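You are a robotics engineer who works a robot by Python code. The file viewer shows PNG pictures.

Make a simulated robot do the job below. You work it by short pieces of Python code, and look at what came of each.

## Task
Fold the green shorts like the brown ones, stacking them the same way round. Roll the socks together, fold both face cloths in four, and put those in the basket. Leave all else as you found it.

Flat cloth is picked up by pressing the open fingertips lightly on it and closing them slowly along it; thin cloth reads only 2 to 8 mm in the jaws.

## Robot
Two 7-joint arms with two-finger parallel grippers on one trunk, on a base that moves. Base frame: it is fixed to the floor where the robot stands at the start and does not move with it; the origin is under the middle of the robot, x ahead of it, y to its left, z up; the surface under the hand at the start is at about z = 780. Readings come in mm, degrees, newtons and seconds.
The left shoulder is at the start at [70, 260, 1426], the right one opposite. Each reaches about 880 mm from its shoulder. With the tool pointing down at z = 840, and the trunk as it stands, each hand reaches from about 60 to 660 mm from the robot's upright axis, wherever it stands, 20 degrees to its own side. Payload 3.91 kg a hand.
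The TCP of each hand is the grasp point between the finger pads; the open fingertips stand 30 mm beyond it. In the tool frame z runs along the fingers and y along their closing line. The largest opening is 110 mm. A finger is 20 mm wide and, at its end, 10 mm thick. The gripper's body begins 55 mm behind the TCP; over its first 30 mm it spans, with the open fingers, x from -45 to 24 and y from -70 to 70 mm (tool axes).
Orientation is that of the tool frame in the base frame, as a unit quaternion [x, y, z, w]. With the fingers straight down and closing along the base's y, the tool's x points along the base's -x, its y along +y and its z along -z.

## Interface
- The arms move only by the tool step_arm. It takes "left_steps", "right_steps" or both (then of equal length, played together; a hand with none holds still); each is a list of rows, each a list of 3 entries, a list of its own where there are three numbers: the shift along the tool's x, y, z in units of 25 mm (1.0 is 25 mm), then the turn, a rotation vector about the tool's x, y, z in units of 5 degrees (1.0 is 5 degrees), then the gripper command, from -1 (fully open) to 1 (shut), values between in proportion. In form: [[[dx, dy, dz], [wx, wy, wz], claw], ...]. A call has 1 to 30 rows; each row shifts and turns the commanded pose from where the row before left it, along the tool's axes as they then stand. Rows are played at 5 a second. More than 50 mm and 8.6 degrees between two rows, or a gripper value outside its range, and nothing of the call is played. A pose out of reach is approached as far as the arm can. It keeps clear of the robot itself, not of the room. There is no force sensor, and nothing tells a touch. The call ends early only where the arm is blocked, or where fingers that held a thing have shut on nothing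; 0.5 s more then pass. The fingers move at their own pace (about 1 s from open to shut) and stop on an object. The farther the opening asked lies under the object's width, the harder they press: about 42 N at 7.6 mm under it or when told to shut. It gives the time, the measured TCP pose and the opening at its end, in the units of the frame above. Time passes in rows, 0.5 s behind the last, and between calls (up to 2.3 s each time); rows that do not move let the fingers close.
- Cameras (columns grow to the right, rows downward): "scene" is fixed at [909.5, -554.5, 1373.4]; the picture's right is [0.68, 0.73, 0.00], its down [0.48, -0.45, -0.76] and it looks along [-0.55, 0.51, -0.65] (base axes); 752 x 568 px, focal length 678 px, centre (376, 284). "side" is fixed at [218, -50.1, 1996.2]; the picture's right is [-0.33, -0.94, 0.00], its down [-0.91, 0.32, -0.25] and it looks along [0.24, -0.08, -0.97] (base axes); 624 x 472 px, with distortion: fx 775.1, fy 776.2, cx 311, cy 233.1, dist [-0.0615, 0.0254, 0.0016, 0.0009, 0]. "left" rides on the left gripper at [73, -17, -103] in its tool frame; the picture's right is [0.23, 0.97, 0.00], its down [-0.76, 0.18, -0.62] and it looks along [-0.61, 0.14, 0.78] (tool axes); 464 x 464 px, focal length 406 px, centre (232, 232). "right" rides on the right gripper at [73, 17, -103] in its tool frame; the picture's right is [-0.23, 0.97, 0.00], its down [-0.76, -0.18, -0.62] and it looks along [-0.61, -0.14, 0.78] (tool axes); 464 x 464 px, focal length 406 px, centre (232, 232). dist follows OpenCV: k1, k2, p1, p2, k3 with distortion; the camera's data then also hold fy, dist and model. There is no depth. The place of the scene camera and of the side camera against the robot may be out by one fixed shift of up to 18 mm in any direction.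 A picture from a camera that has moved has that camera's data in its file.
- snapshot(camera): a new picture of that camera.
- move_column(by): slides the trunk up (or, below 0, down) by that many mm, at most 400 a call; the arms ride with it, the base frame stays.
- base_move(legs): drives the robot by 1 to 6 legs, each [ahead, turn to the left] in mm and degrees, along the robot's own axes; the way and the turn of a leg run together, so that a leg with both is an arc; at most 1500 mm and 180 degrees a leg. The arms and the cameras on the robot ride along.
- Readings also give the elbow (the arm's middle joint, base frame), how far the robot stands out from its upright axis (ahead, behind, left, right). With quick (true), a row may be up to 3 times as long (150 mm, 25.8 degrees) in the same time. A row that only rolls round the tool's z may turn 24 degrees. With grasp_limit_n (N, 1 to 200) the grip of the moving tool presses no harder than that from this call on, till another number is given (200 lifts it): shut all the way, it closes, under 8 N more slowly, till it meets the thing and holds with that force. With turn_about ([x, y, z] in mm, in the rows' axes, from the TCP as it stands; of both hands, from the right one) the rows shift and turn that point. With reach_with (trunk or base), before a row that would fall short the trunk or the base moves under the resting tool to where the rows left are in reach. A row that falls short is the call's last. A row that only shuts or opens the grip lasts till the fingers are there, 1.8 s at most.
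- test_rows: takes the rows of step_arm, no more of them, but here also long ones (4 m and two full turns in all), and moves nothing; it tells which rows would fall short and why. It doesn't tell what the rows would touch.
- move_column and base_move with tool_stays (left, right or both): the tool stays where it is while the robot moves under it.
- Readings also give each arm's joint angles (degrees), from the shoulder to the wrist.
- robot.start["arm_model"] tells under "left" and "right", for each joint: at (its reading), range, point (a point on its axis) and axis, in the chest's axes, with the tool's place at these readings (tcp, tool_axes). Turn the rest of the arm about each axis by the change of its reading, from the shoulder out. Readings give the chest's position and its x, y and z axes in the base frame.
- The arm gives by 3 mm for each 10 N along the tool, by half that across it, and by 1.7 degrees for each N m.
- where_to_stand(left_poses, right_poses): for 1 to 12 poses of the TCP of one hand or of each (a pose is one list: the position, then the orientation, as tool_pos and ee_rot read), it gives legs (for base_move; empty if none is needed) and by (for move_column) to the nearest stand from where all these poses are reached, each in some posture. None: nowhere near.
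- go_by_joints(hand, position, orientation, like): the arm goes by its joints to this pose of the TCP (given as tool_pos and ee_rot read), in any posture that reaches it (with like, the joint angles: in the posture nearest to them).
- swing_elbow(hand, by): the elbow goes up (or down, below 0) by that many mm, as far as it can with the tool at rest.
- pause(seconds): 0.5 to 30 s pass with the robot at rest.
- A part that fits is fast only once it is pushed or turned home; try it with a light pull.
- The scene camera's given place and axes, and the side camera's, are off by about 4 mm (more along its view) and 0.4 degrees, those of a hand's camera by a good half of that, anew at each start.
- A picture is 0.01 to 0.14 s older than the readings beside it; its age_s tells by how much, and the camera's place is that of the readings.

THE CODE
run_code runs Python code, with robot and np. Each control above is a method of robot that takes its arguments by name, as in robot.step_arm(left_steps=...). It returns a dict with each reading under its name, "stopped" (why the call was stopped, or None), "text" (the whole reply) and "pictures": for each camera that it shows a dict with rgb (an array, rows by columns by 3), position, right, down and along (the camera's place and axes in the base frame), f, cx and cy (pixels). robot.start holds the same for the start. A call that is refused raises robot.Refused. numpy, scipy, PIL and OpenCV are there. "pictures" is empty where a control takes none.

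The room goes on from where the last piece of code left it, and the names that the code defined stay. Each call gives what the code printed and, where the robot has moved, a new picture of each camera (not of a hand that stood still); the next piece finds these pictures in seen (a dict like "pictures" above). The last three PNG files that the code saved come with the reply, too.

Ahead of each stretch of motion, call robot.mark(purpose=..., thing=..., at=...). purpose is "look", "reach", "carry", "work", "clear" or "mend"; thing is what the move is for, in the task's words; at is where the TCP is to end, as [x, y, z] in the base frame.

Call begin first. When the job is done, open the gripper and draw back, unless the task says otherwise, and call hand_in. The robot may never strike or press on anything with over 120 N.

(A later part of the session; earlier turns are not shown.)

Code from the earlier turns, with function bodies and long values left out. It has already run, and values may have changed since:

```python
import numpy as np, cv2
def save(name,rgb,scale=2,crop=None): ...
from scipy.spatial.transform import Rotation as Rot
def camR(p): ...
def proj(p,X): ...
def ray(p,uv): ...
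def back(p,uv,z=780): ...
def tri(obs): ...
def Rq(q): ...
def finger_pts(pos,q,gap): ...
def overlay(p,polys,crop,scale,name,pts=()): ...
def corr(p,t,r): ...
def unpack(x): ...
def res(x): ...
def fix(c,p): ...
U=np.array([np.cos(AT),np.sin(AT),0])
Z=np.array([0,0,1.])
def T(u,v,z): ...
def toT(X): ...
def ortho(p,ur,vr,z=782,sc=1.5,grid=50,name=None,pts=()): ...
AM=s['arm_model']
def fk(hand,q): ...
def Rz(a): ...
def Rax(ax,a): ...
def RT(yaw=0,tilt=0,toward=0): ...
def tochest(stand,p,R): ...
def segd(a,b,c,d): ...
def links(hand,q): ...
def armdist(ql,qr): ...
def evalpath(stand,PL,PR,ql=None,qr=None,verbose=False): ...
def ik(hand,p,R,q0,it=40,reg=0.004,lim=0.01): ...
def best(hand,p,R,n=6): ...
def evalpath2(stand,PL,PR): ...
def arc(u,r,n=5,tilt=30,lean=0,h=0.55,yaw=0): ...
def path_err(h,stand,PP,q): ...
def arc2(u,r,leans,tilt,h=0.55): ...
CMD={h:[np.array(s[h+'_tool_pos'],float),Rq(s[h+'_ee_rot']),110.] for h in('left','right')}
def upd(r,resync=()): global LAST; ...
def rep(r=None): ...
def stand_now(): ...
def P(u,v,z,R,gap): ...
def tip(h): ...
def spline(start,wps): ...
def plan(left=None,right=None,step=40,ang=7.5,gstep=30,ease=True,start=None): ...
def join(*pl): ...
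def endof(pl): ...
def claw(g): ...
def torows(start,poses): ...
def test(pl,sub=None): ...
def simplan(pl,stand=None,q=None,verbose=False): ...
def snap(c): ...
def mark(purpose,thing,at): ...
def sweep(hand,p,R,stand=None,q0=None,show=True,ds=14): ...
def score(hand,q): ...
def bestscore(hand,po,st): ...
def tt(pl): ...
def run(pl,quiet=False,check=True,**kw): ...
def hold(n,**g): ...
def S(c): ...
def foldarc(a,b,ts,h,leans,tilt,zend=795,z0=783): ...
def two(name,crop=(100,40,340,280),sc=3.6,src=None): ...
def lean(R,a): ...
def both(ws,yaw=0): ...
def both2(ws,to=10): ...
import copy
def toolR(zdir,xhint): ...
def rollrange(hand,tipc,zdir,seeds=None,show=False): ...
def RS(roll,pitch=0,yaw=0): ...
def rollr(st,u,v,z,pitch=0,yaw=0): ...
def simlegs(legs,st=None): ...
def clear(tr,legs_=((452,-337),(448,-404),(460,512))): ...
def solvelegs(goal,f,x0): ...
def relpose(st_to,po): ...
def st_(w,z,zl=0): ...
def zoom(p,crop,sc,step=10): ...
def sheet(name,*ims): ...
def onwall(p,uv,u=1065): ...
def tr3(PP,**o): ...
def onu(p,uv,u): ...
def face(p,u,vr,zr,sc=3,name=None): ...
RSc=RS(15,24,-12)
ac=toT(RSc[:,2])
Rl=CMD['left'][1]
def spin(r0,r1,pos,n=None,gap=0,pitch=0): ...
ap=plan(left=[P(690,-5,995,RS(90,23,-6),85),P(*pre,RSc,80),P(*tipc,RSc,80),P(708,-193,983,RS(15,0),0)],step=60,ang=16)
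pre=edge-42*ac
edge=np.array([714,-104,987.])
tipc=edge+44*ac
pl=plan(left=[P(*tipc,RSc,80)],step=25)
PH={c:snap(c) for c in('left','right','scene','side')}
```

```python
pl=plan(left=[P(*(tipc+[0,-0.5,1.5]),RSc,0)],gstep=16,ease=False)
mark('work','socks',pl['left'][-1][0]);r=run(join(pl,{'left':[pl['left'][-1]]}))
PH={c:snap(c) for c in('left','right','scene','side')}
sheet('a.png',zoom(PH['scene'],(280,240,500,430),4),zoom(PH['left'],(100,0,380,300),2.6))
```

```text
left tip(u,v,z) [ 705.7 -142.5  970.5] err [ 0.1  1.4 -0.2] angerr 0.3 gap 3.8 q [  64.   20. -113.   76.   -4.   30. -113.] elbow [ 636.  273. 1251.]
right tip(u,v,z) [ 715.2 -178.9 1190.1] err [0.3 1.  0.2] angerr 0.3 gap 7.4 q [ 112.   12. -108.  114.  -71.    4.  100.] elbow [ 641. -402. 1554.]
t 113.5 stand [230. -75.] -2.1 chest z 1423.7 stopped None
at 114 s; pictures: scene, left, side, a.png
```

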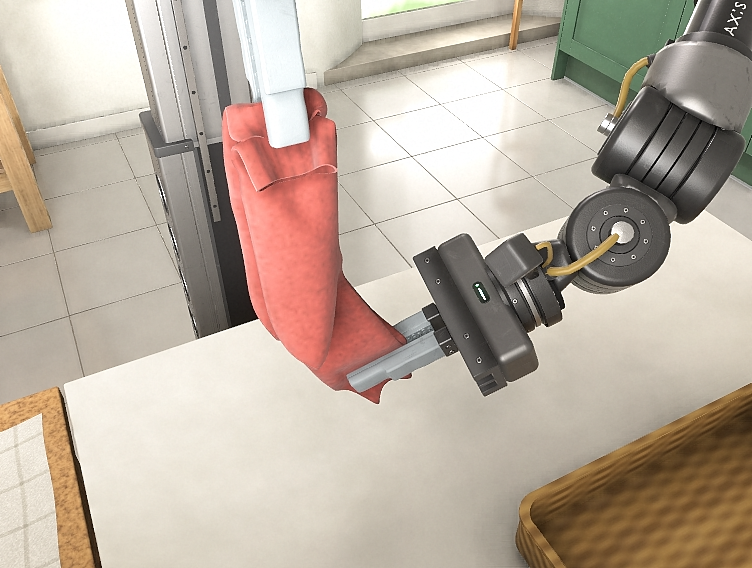

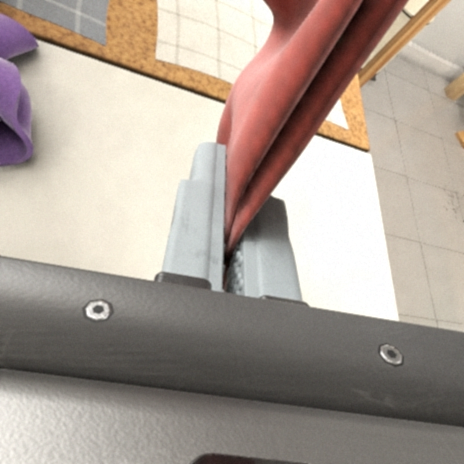

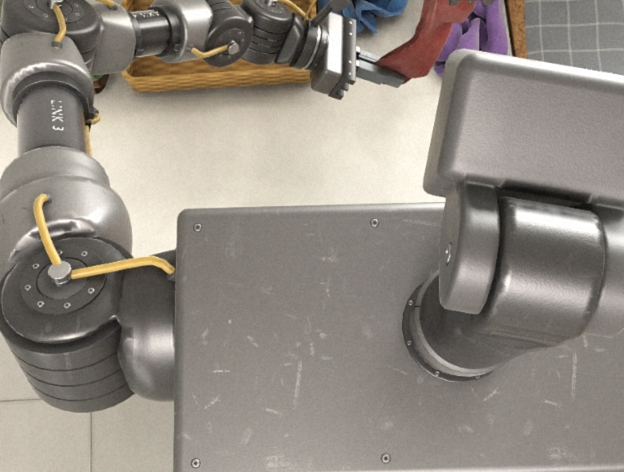

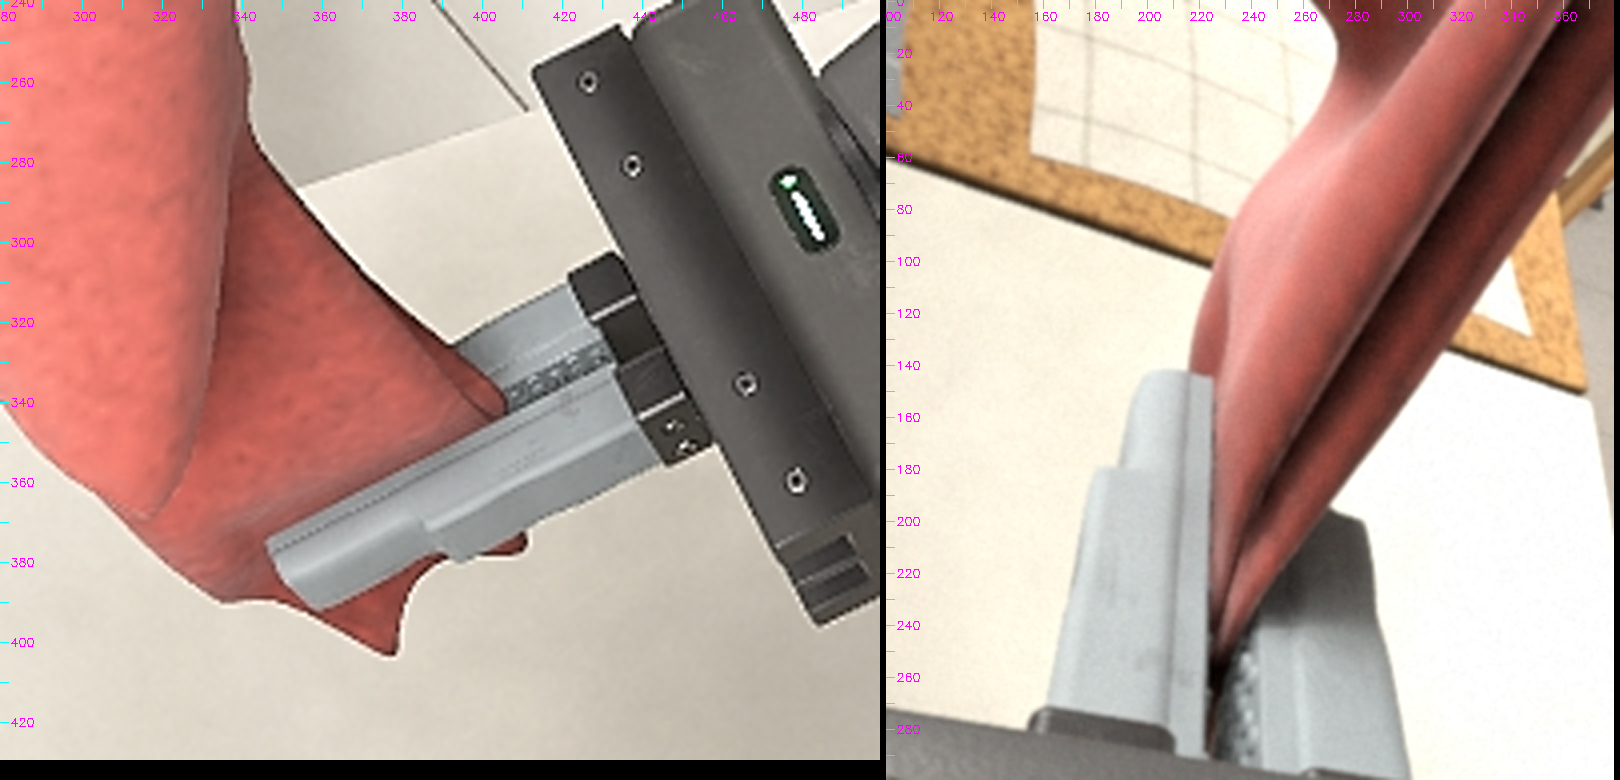

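```python
def tailpos(roll,psi,Ltot=211.,slack=6.,grow=0.0):
    "place of the holding fingertip (du,dz) from the spindle axis; psi: tail direction from up toward the robot"
    th=roll+psi
    cs=[(9,2),(9,16),(-9,16),(-9,-16),(9,-16),(9,16),(-9,16),(-9,-16),(9,-16)]  # (along camera side, toward robot) at roll 0
    k=int(max(th,0)//90);S_=9+sum(np.hypot(cs[i+1][0]-cs[i][0],cs[i+1][1]-cs[i][1]) for i in range(k))
    tt_=lambda a:3+grow+np.clip((a-380)/90,0,1)*(6+grow)
    aa=np.linspace(0,max(th,0),200);S_+=np.trapezoid(tt_(aa),np.radians(aa))
    r=np.radians(roll);ex=np.array([np.sin(r),np.cos(r)]);ey=np.array([-np.cos(r),np.sin(r)])
    c=cs[k][0]*ex+cs[k][1]*ey;ps=np.radians(psi);d=np.array([-np.sin(ps),np.cos(ps)]);n=np.array([np.cos(ps),np.sin(ps)])
    free=Ltot-slack-S_
    return c+tt_(th)*n+free*d,free
SC=np.array([705,-167,958.])
def wind(roll,psi,le,slack=6,grow=0,dv=17,Sc=None):
    Sc=SC if Sc is None else Sc
    (du,dz),free=tailpos(roll,psi,slack=slack,grow=grow)
    return P(*Sc,RS(roll,2),0),P(Sc[0]+du,Sc[1]+dv,Sc[2]+dz,lean(RT(90),le),0),free
for roll,psi in[(30,0),(90,0),(180,0),(270,20),(330,55),(375,90),(375,130),(375,170)]:
    print(roll,psi,np.round(tailpos(roll,psi)[0]),round(tailpos(roll,psi)[1]))
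def windplan(seq,start=None,**kw):
    ws=[wind(*a,**kw) for a in seq];return {'left':[w[0] for w in ws],'right':[w[1] for w in ws]}
w0=wind(30,0,5);p0=plan(left=[w0[0]],right=[w0[1]],step=20,ang=7)
seq=[(r_,np.interp(r_,[200,375],[0,90]),np.interp(r_,[30,200,375],[5,10,55])) for r_ in np.arange(45,376,15)]+[(375,p_,55+(p_-90)*.2) for p_ in(110,130,150,170)]
p1=windplan(seq);print(tt(join(p0,p1)));print(simplan(join(p0,p1)))
```

```text
30 0 [  6. 203.] 194
90 0 [ 12. 193.] 177
180 0 [ 19. 164.] 155
270 20 [-28. 127.] 117
330 55 [-66.  72.] 94
375 90 [-67.  22.] 53
375 130 [-55. -11.] 47
375 170 [-31. -26.] 23
right hand would fall short: row 13, 14, 15, 16, 17 (row 13: joint 2, 5 at its end (1 is at the shoulder); short by 26.0 mm and 7.0 degrees; another posture of the arm reaches the last pose; with reach_with the robot looks for a place from which the rows are in reach)
(58, 130, {'left': array([ 28.34426547,  -1.21511414, -10.31519487,  35.95425931,
       -80.14482122,   6.68331988, 170.27599025]), 'right': array([  53.85696142,    2.6965961 , -127.81249562,   97.21572856,
        -49.98143662, -111.53813514,   86.17185238])})
at 114 s; pictures: scene, side
```

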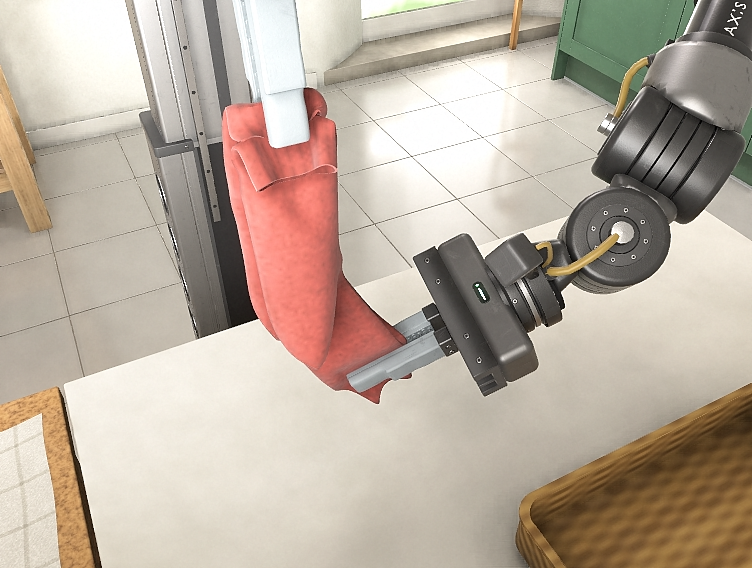

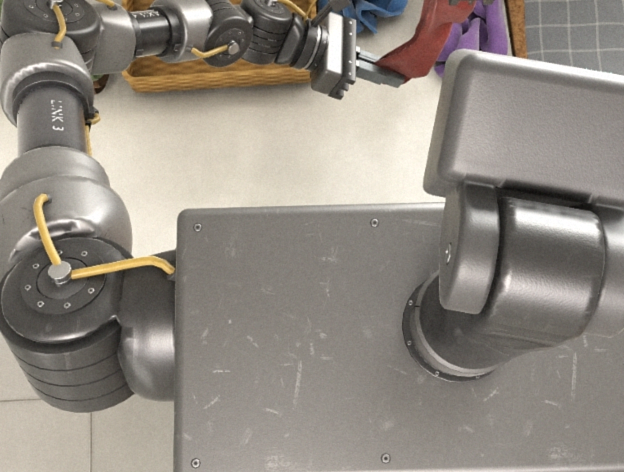

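```python
rep()
for lmax in(10,20,30):
    seq=[(r_,np.interp(r_,[200,375],[0,90]),np.interp(r_,[30,200,375],[5,5,lmax])) for r_ in np.arange(45,376,15)]+[(375,p_,lmax) for p_ in(110,130,150,170)]
    p1=windplan(seq);print(lmax,tt(join(p0,p1))[:250]);print(simplan(join(p0,p1)))
```

```text
left tip(u,v,z) [ 705.7 -142.5  970.5] err [ 0.1  1.4 -0.2] angerr 0.3 gap 3.8 q [  64.   20. -113.   76.   -4.   30. -113.] elbow [ 636.  273. 1251.]
right tip(u,v,z) [ 715.2 -178.9 1190.1] err [0.3 1.  0.2] angerr 0.3 gap 7.4 q [ 112.   12. -108.  114.  -71.    4.  100.] elbow [ 641. -402. 1554.]
t 113.5 stand [230. -75.] -2.1 chest z 1423.7 stopped None
10 every row is in reach
(0, 118, {'left': array([ 28.34426547,  -1.21511414, -10.31519487,  35.95425931,
       -80.14482122,   6.68331988, 170.27599025]), 'right': array([  77.94922093,    5.1044641 , -117.11253397,   98.78171925,
        -63.89056486,  -26.00906761,   90.77058588])})
20 every row is in reach
(0, 123, {'left': array([ 28.34426547,  -1.21511414, -10.31519487,  35.95425931,
       -80.14482122,   6.68331988, 170.27599025]), 'right': array([  76.87892334,    3.28965891, -120.09805646,  103.79939152,
        -65.85577985,  -39.63364313,   98.66631857])})
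30 every row is in reach
(0, 129, {'left': array([ 28.34426547,  -1.21511414, -10.31519487,  35.95425931,
       -80.14482122,   6.68331988, 170.27599025]), 'right': array([  75.97431136,   -1.23211543, -125.79064609,  106.3794863 ,
        -70.10937161,  -51.80481338,  110.50305056])})
at 114 s; pictures: scene, side
```

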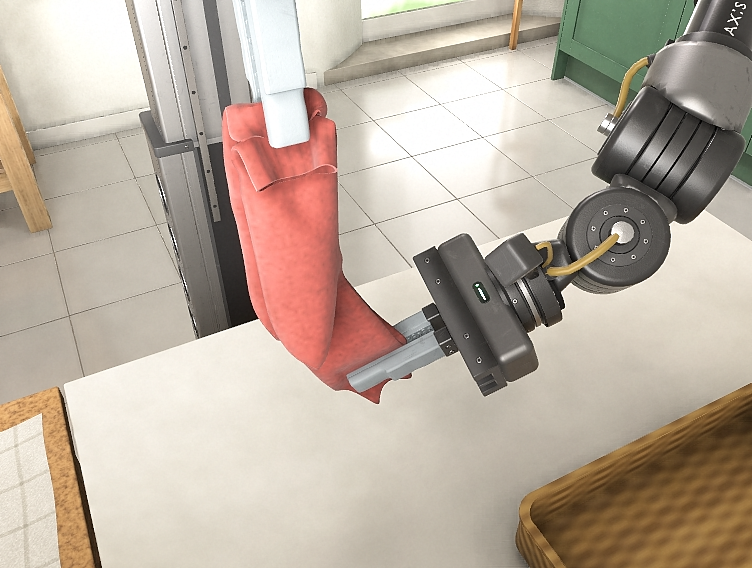

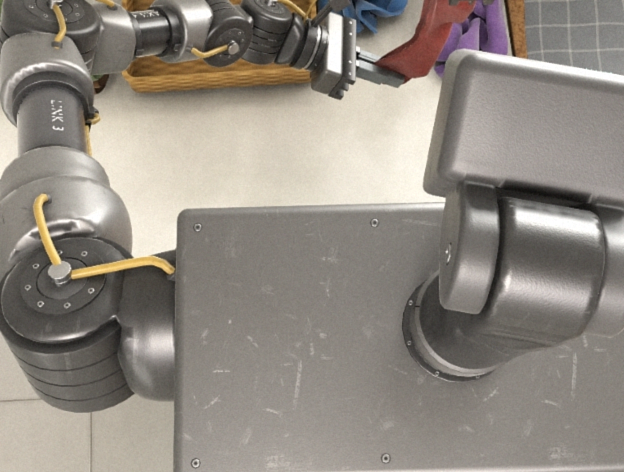

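```python
def torows(start,poses):
    p,R=start[0],start[1];rows=[]
    for p2,R2,g in poses:
        d=R.T@(p2-p)/25;w=np.degrees(Rot.from_matrix(R.T@R2).as_rotvec())/5
        d[np.abs(d)<1e-7]=0;w[np.abs(w)<1e-7]=0
        rows.append([d.tolist(),w.tolist(),claw(g)]);p,R=p2,R2
    return rows
lmax=30
def seqf(a,b): return [(r_,np.interp(r_,[200,375],[0,90]),np.interp(r_,[30,200,375],[5,5,lmax])) for r_ in np.arange(a,b+1,15)]
mark('work','socks',p0['left'][-1][0])
r=run(join(p0,windplan(seqf(45,165))))
PH={c:snap(c) for c in('left','right','scene','side')}
sheet('a.png',zoom(PH['scene'],(220,100,500,470),2.6),zoom(PH['right'],(120,0,380,300),3))
```

```text
left tip(u,v,z) [ 705.2 -166.   957.7] err [ 0.3  1.  -0.1] angerr 0.3 gap 3.8 q [ 32.  15. -62.  60. -35.  37.   1.] elbow [ 526.  242. 1117.]
right tip(u,v,z) [ 726.7 -148.9 1126.7] err [ 1.   1.2 -0.1] angerr 0.2 gap 7.4 q [ 104.    6. -111.  102.  -68.    5.   93.] elbow [ 661. -366. 1503.]
t 117.1 stand [230. -75.] -2.1 chest z 1423.7 stopped None
at 117 s; pictures: scene, right, left, side, a.png
```

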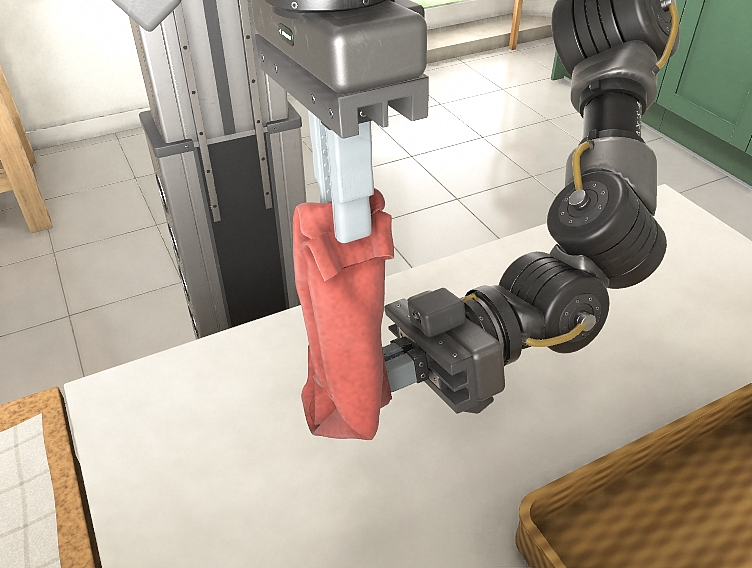

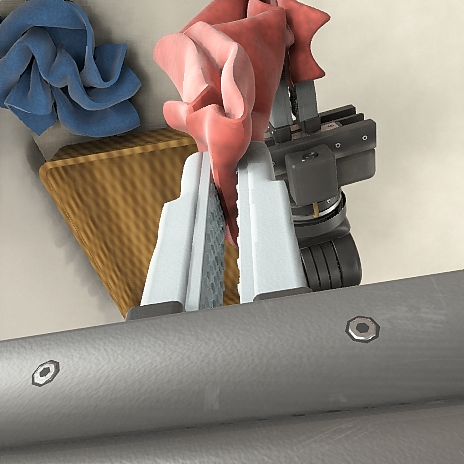

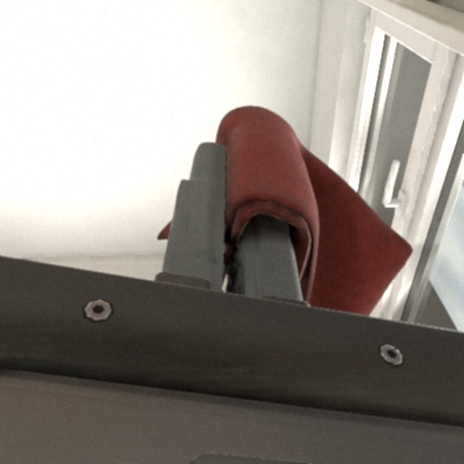

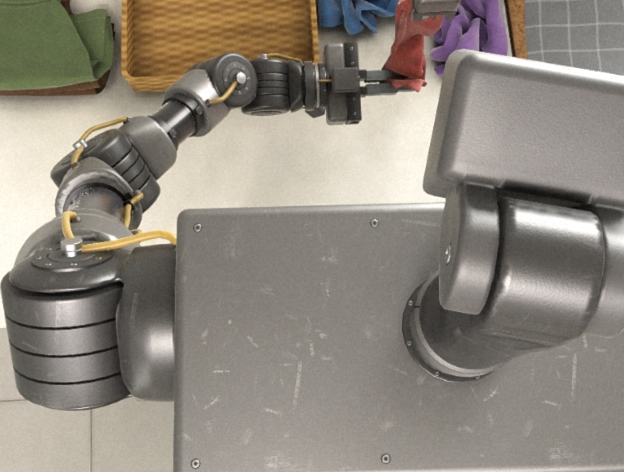

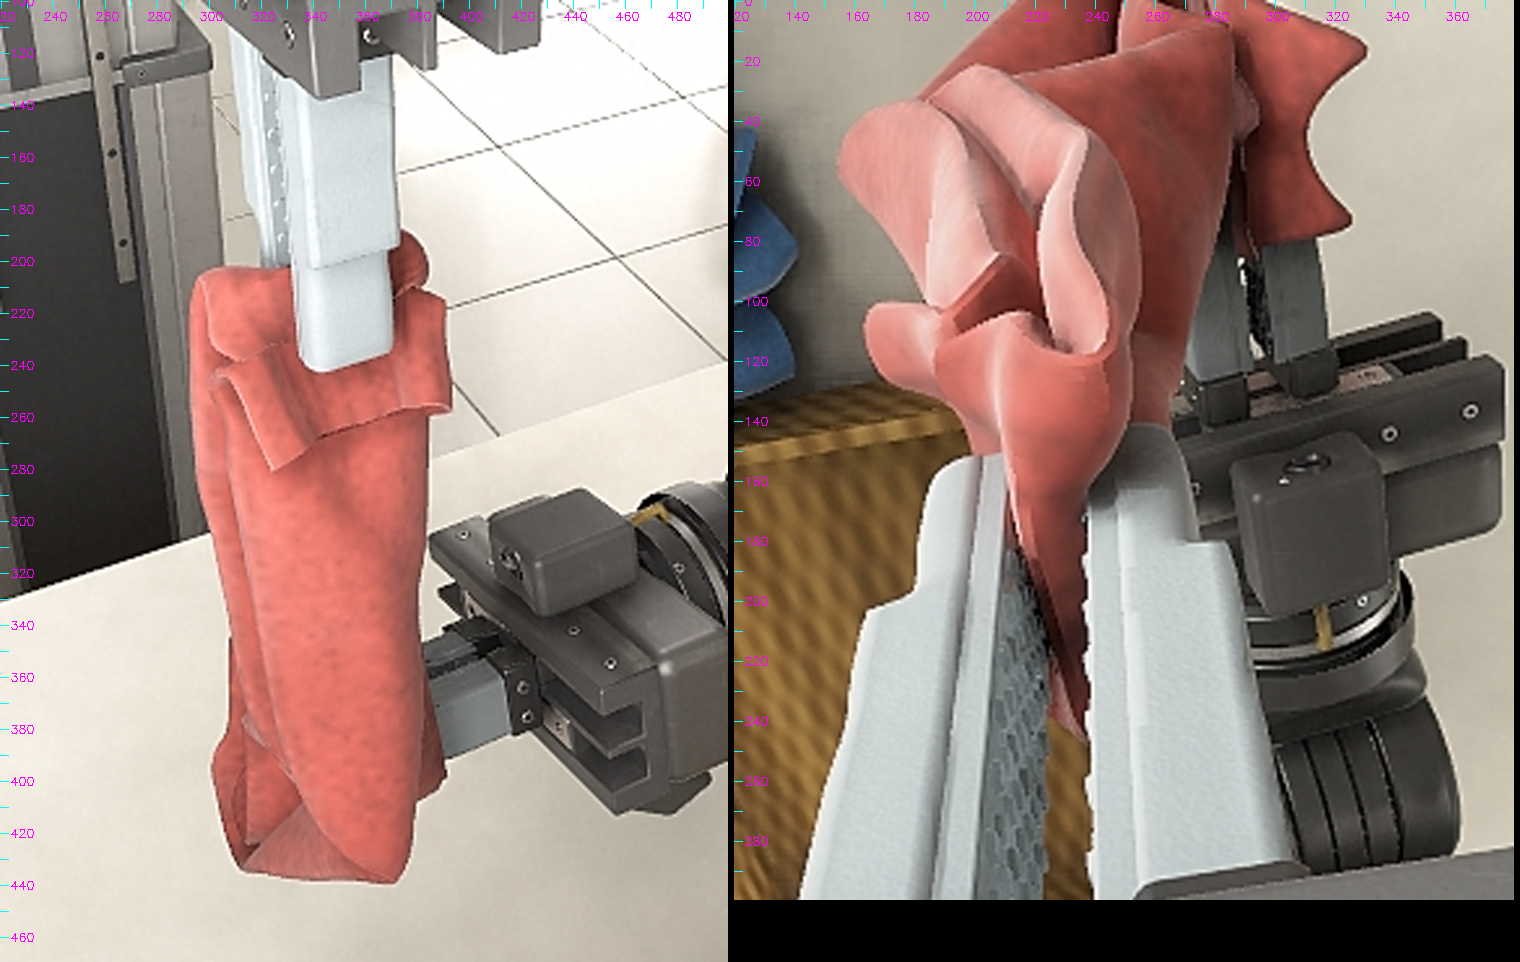

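```python
pl=windplan(seqf(180,300));mark('work','socks',pl['left'][-1][0])
r=run(pl)
PH={c:snap(c) for c in('left','right','scene','side')}
sheet('a.png',zoom(PH['scene'],(240,220,480,470),3.4),zoom(PH['right'],(120,0,420,300),2.8))
```

```text
left tip(u,v,z) [ 704.7 -166.   957.8] err [-0.3  1.  -0.1] angerr 0.1 gap 3.8 q [ 28.   4. -27.  45. -70.  20. 106.] elbow [ 512.  186. 1102.]
right tip(u,v,z) [ 634.6 -148.8 1041.2] err [0.9 1.3 0.8] angerr 0.3 gap 7.4 q [  95.   -3. -121.  124.  -72.  -29.  125.] elbow [ 668. -303. 1441.]
t 119.8 stand [230. -75.] -2.1 chest z 1423.5 stopped None
at 120 s; pictures: scene, right, left, side, a.png
```

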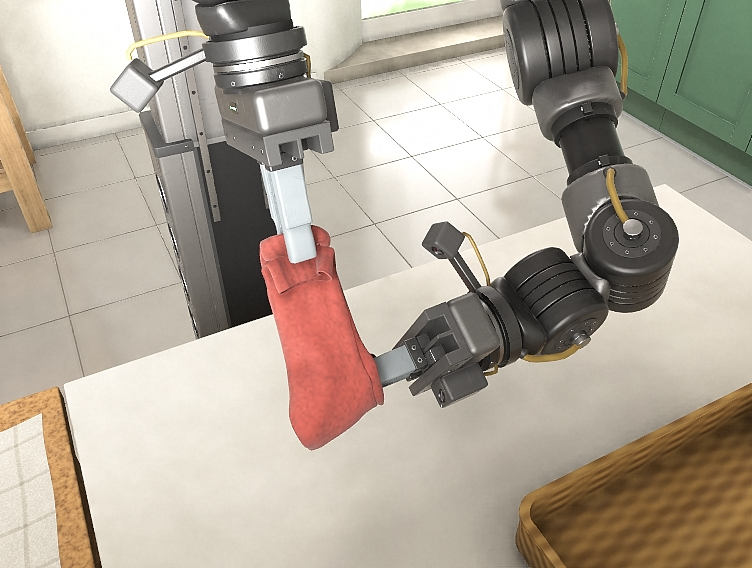

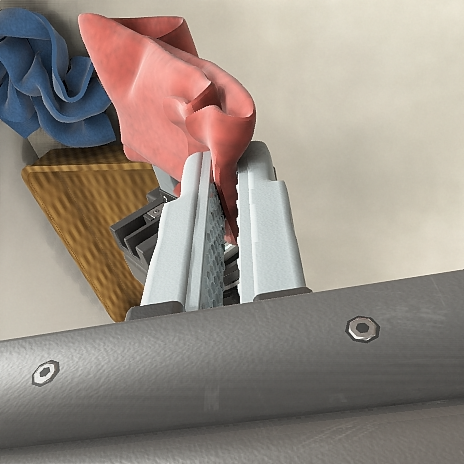

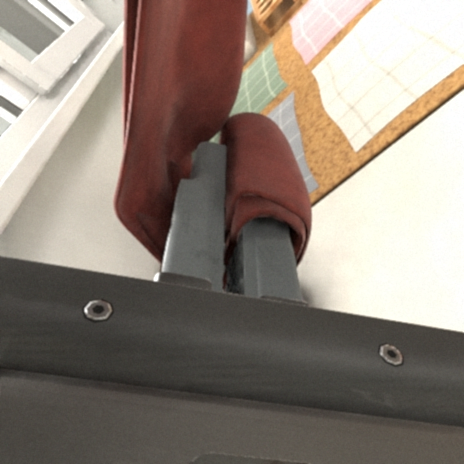

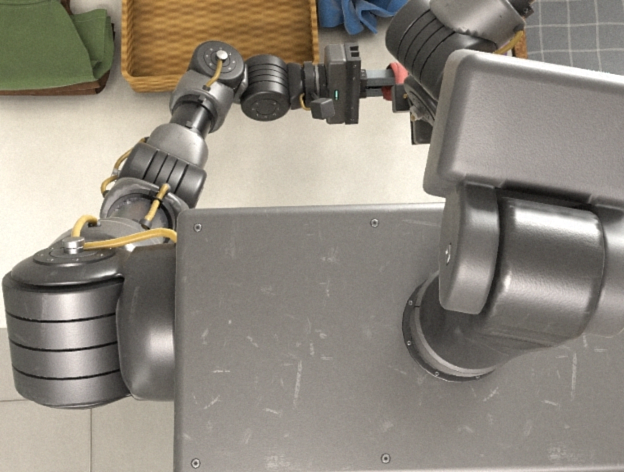

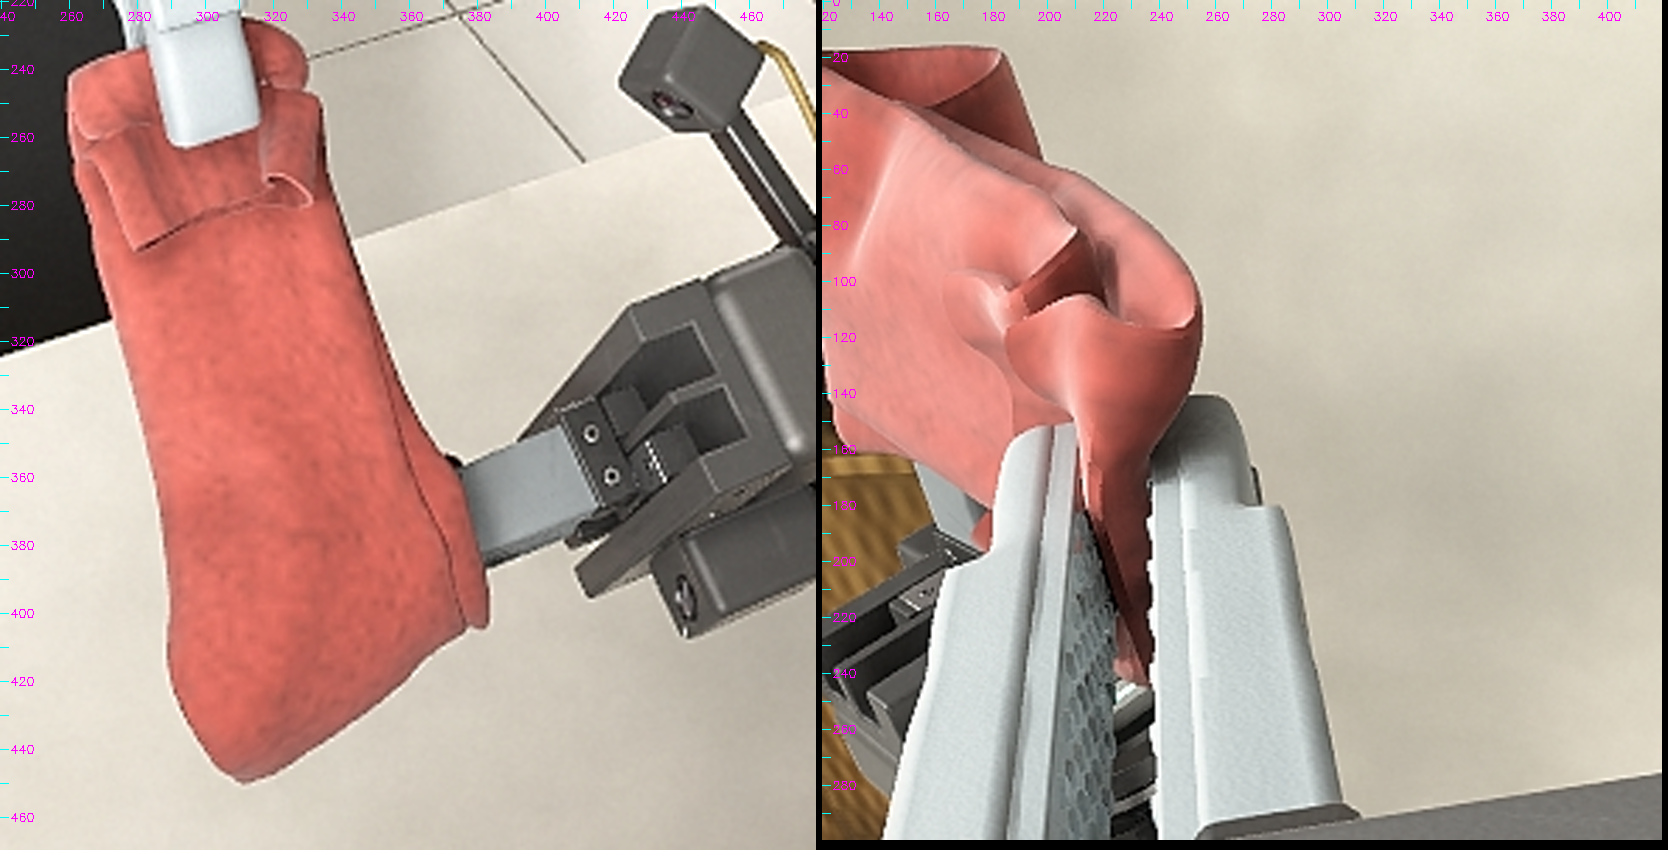

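```python
pl=windplan(seqf(315,375)+[(375,105,lmax),(375,120,lmax)]);print(tt(pl))
mark('work','socks',pl['left'][-1][0]);r=run(pl)
PH={c:snap(c) for c in('left','right','scene','side')}
sheet('a.png',zoom(PH['scene'],(240,280,460,470),4),zoom(PH['right'],(40,0,340,300),2.8))
```

```text
every row is in reach
left tip(u,v,z) [ 703.8 -166.2  956.6] err [-1.2  0.8 -1.4] angerr 0.2 gap 3.6 q [ 28.  -1. -12.  37. -79.   8. 171.] elbow [ 514.  163. 1104.]
right tip(u,v,z) [ 646.7 -148.7  955.1] err [1.5 1.3 0.9] angerr 0.3 gap 7.7 q [  82.  -10. -133.  114.  -74.  -49.  129.] elbow [ 656. -267. 1352.]
t 125.0 stand [230. -75.] -2.1 chest z 1424.4 stopped None
at 126 s; pictures: scene, right, left, side, a.png
```

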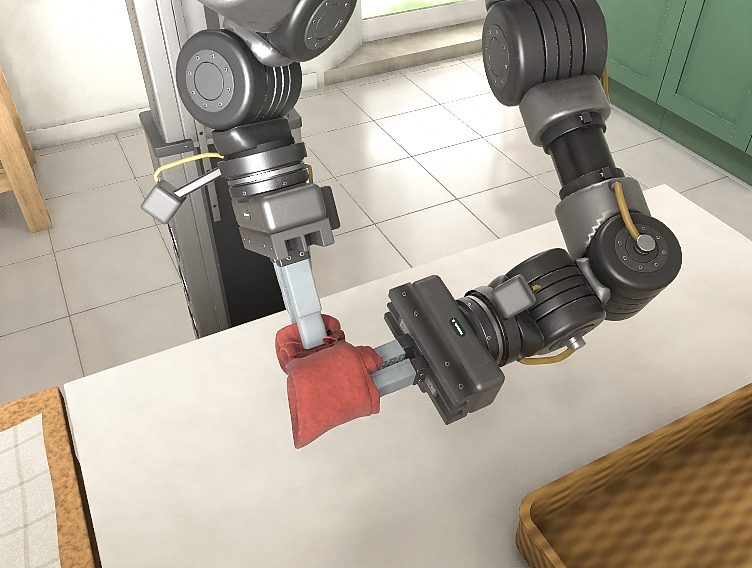

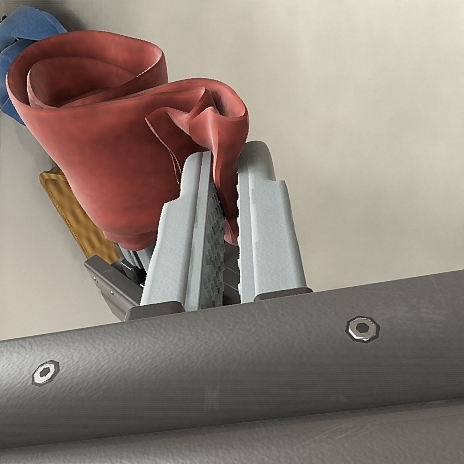

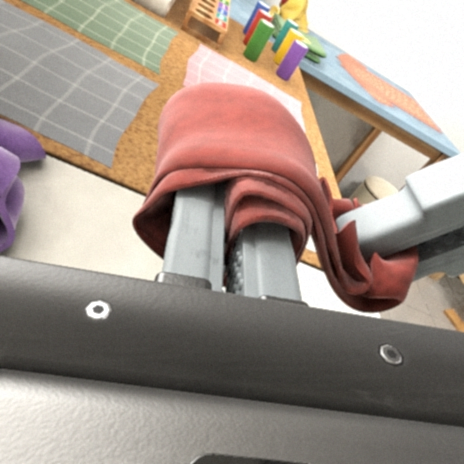

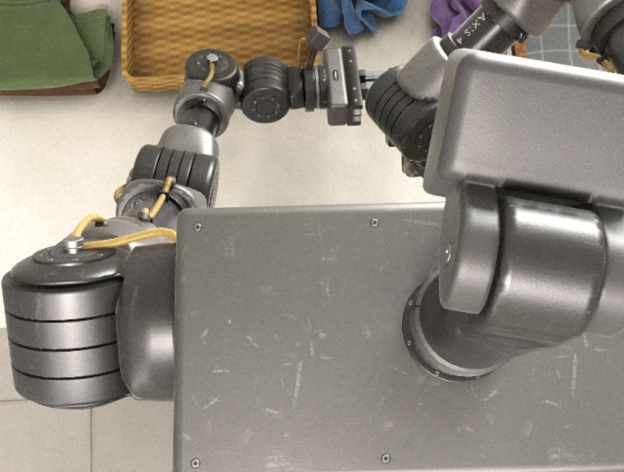

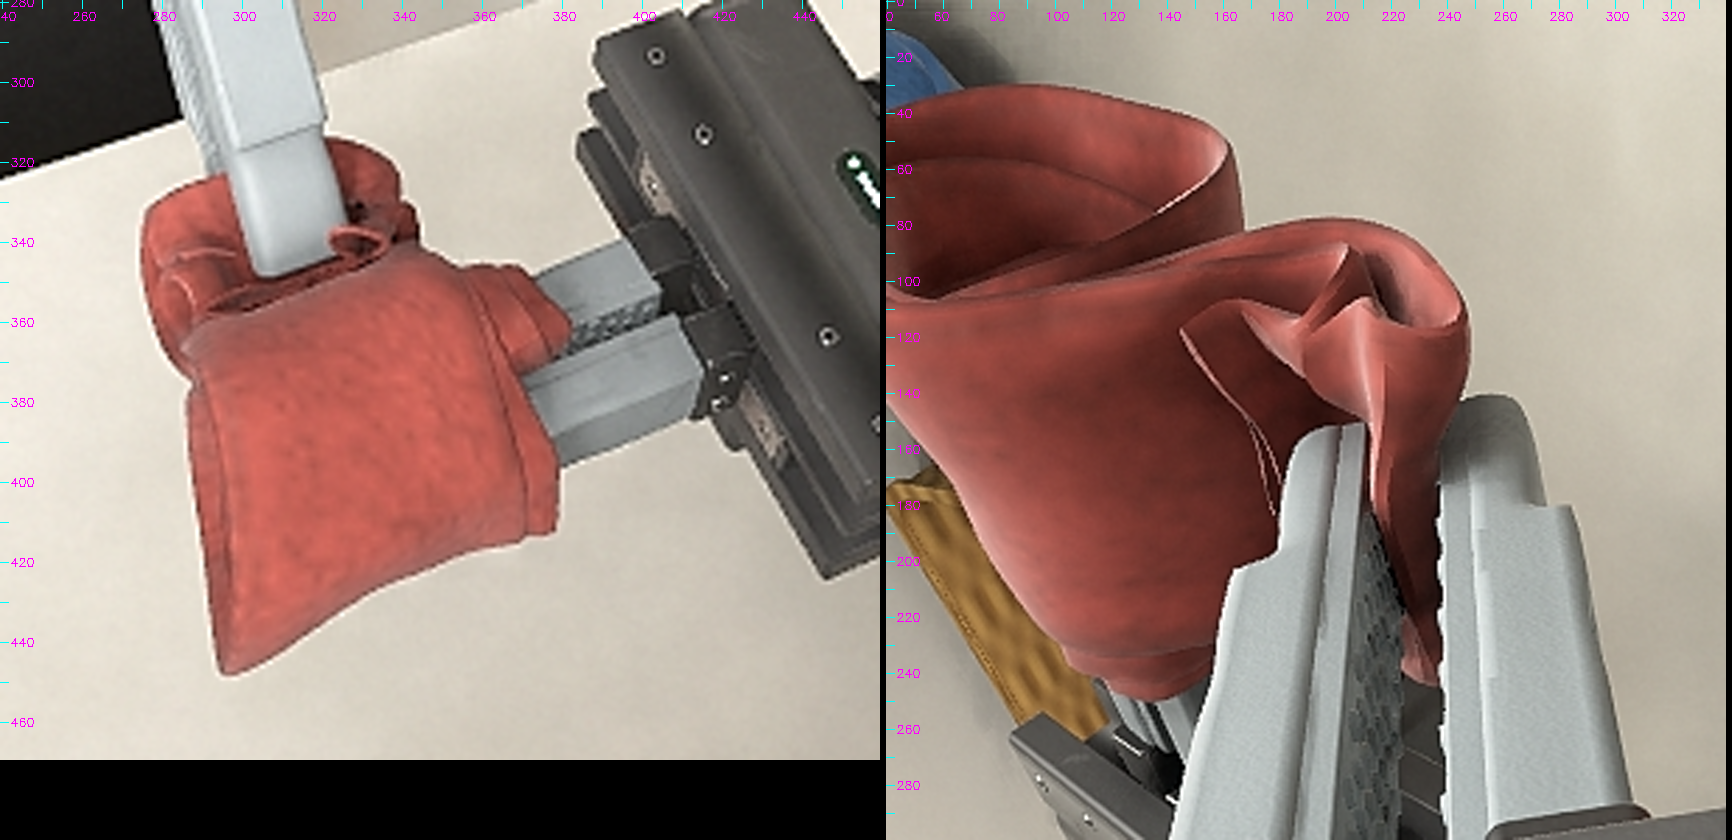

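```python
save('a.png',PH['left']['rgb'],3.2,(110,60,464,330))
def Hp(du,dz,le,g,dv=17): return P(SC[0]+du,SC[1]+dv,SC[2]+dz,lean(RT(90),le),g)
for le in(35,45,55):
    pl=plan(right=[Hp(-47,-25,(30+le)/2,0),Hp(-32,-42,le,0),Hp(-22,-52,le,16),Hp(-2,-58,le,20),Hp(-40,-62,le,30),Hp(-80,-20,30,80,-15),Hp(-20,60,5,95,-14)],step=15);print(le,len(pl['right']),tt(pl)[:250])
```

```text
35 22 every row is in reach
45 22 every row is in reach
55 22 right hand would fall short: row 3, 4 (row 3: joint 3, 5 at its end (1 is at the shoulder); short by 6.0 mm and 4.0 degrees; another posture of the arm reaches the last pose; with reach_with the robot looks for a place from which the rows are in reac
at 126 s; pictures: scene, side, a.png
```

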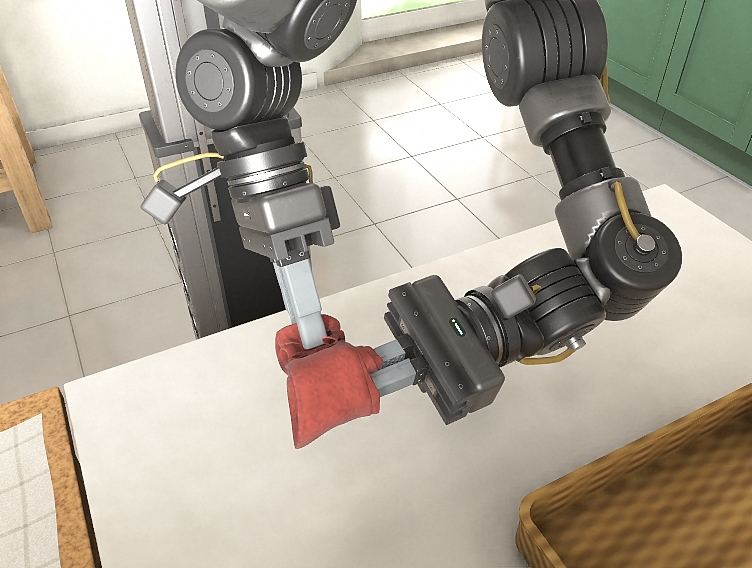

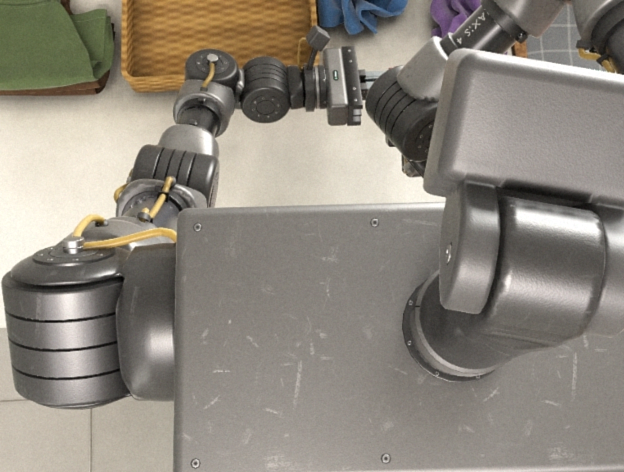

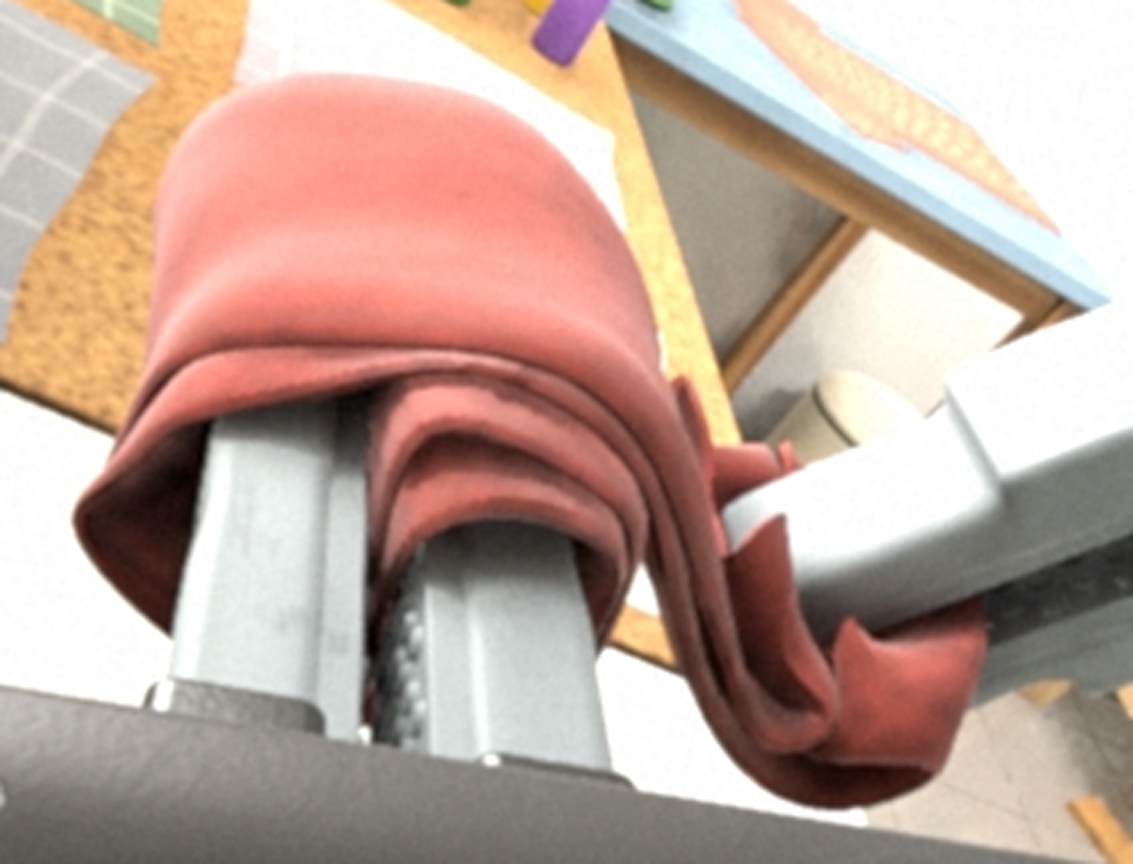

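```python
pl=plan(right=[Hp(-47,-25,37,0),Hp(-33,-42,45,0)],step=12)
mark('work','socks',pl['right'][-1][0]);r=run(pl)
PH={c:snap(c) for c in('left','right','scene','side')}
sheet('a.png',zoom(PH['left'],(110,60,464,330),2.6),zoom(PH['right'],(0,0,340,300),2.4))
```

```text
left tip(u,v,z) [ 706.3 -164.4  953.5] err [ 1.2  2.6 -4.2] angerr 0.8 gap 3.6 q [ 29.  -0. -13.  35. -79.   9. 170.] elbow [ 519.  165. 1108.]
right tip(u,v,z) [ 671.3 -147.   920.8] err [-0.8  2.7  4.7] angerr 0.7 gap 8.2 q [  71.  -16. -142.  102.  -86.  -64.  143.] elbow [ 627. -230. 1287.]
t 127.4 stand [230. -75.] -2.1 chest z 1424.8 stopped None
at 128 s; pictures: scene, right, left, side, a.png
```

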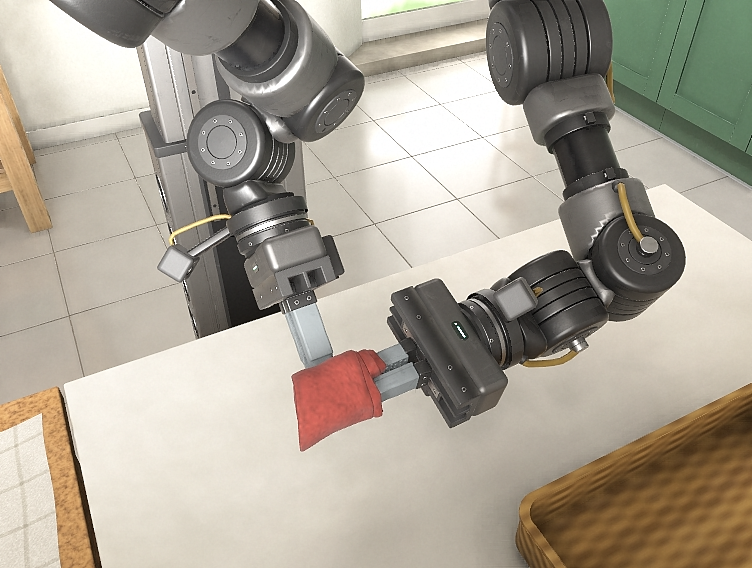

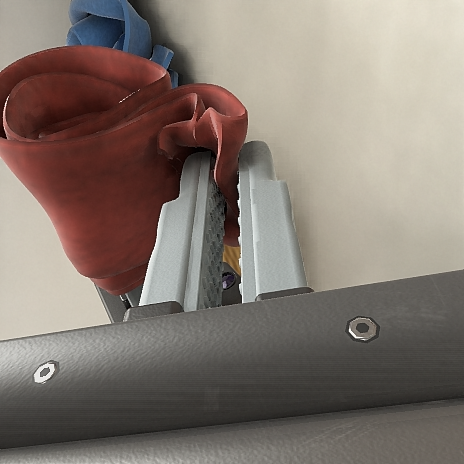

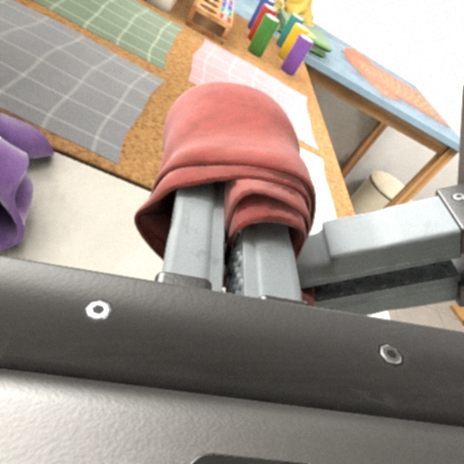

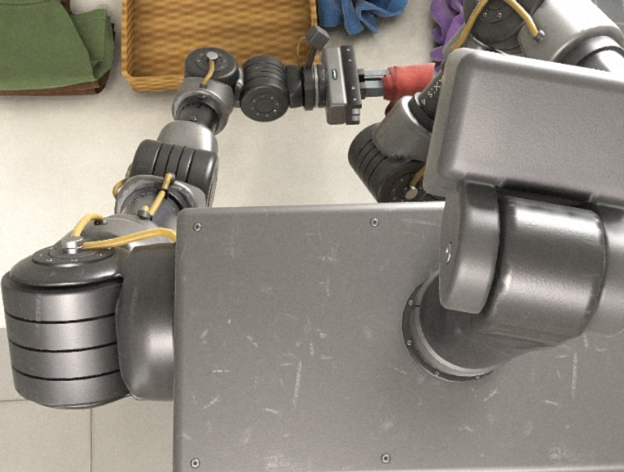

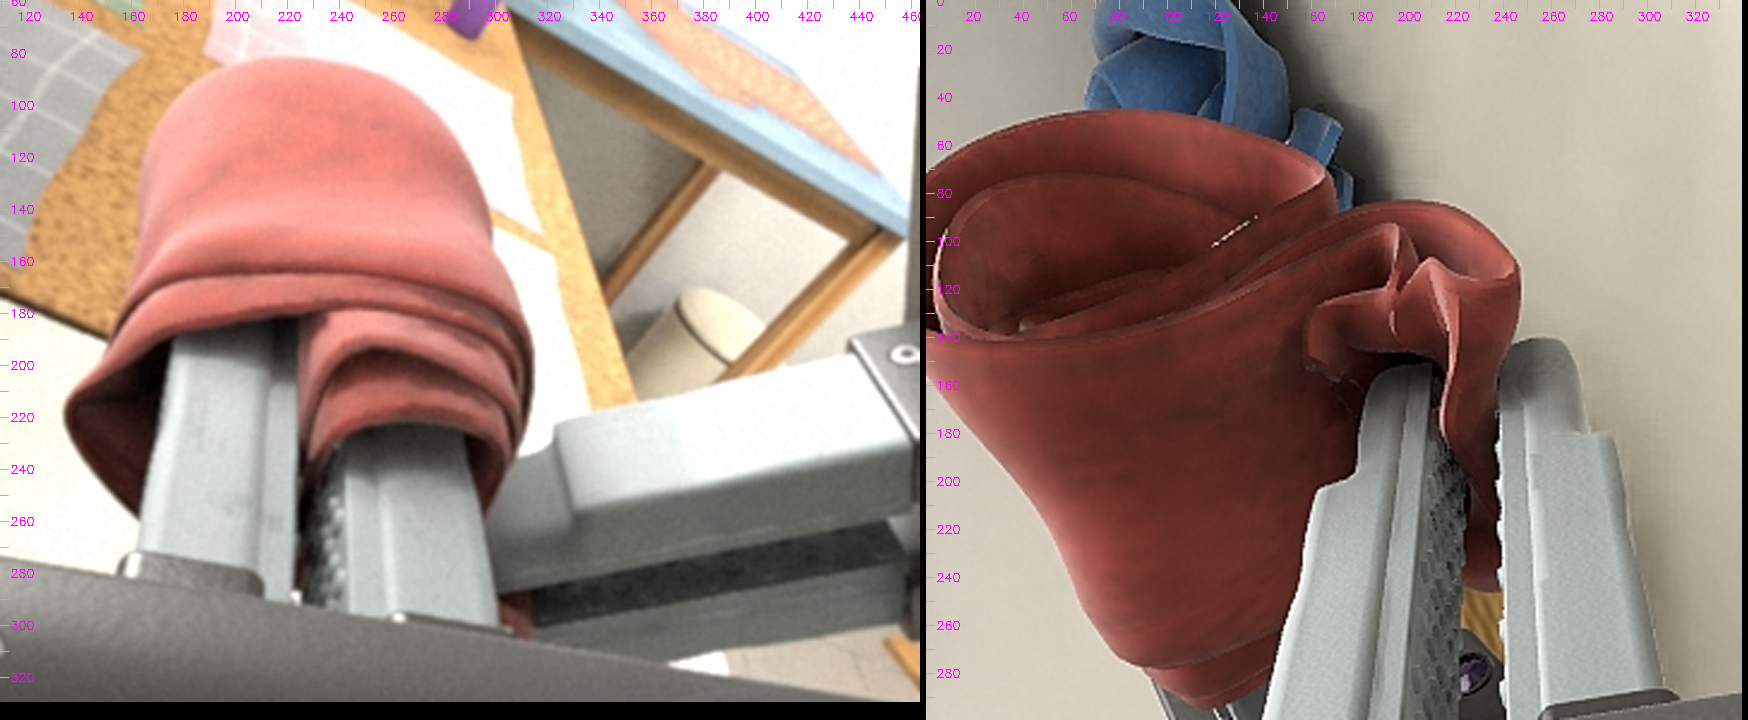

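```python
pl=plan(right=[Hp(-33,-44,45,17),Hp(-22,-56,45,18),Hp(-9,-70,45,18)],step=7,gstep=10,ease=False)
mark('work','socks',pl['right'][-1][0]);r=run(pl)
PH={c:snap(c) for c in('left','right','scene','side')}
sheet('a.png',zoom(PH['scene'],(240,300,460,490),3.6),zoom(PH['right'],(0,0,340,330),2.4))
```

```text
left tip(u,v,z) [ 704.7 -165.8  957.4] err [-0.2  1.2 -0.6] angerr 0.1 gap 3.6 q [ 28.  -1. -12.  36. -80.   8. 171.] elbow [ 517.  164. 1106.]
right tip(u,v,z) [ 696.4 -148.3  887.7] err [ 0.4  1.7 -0.3] angerr 0.1 gap 17.5 q [  69.   -8. -138.   94.  -65.  -67.  115.] elbow [ 631. -275. 1270.]
t 130.2 stand [230. -75.] -2.1 chest z 1424.8 stopped None
at 130 s; pictures: scene, right, left, side, a.png
```

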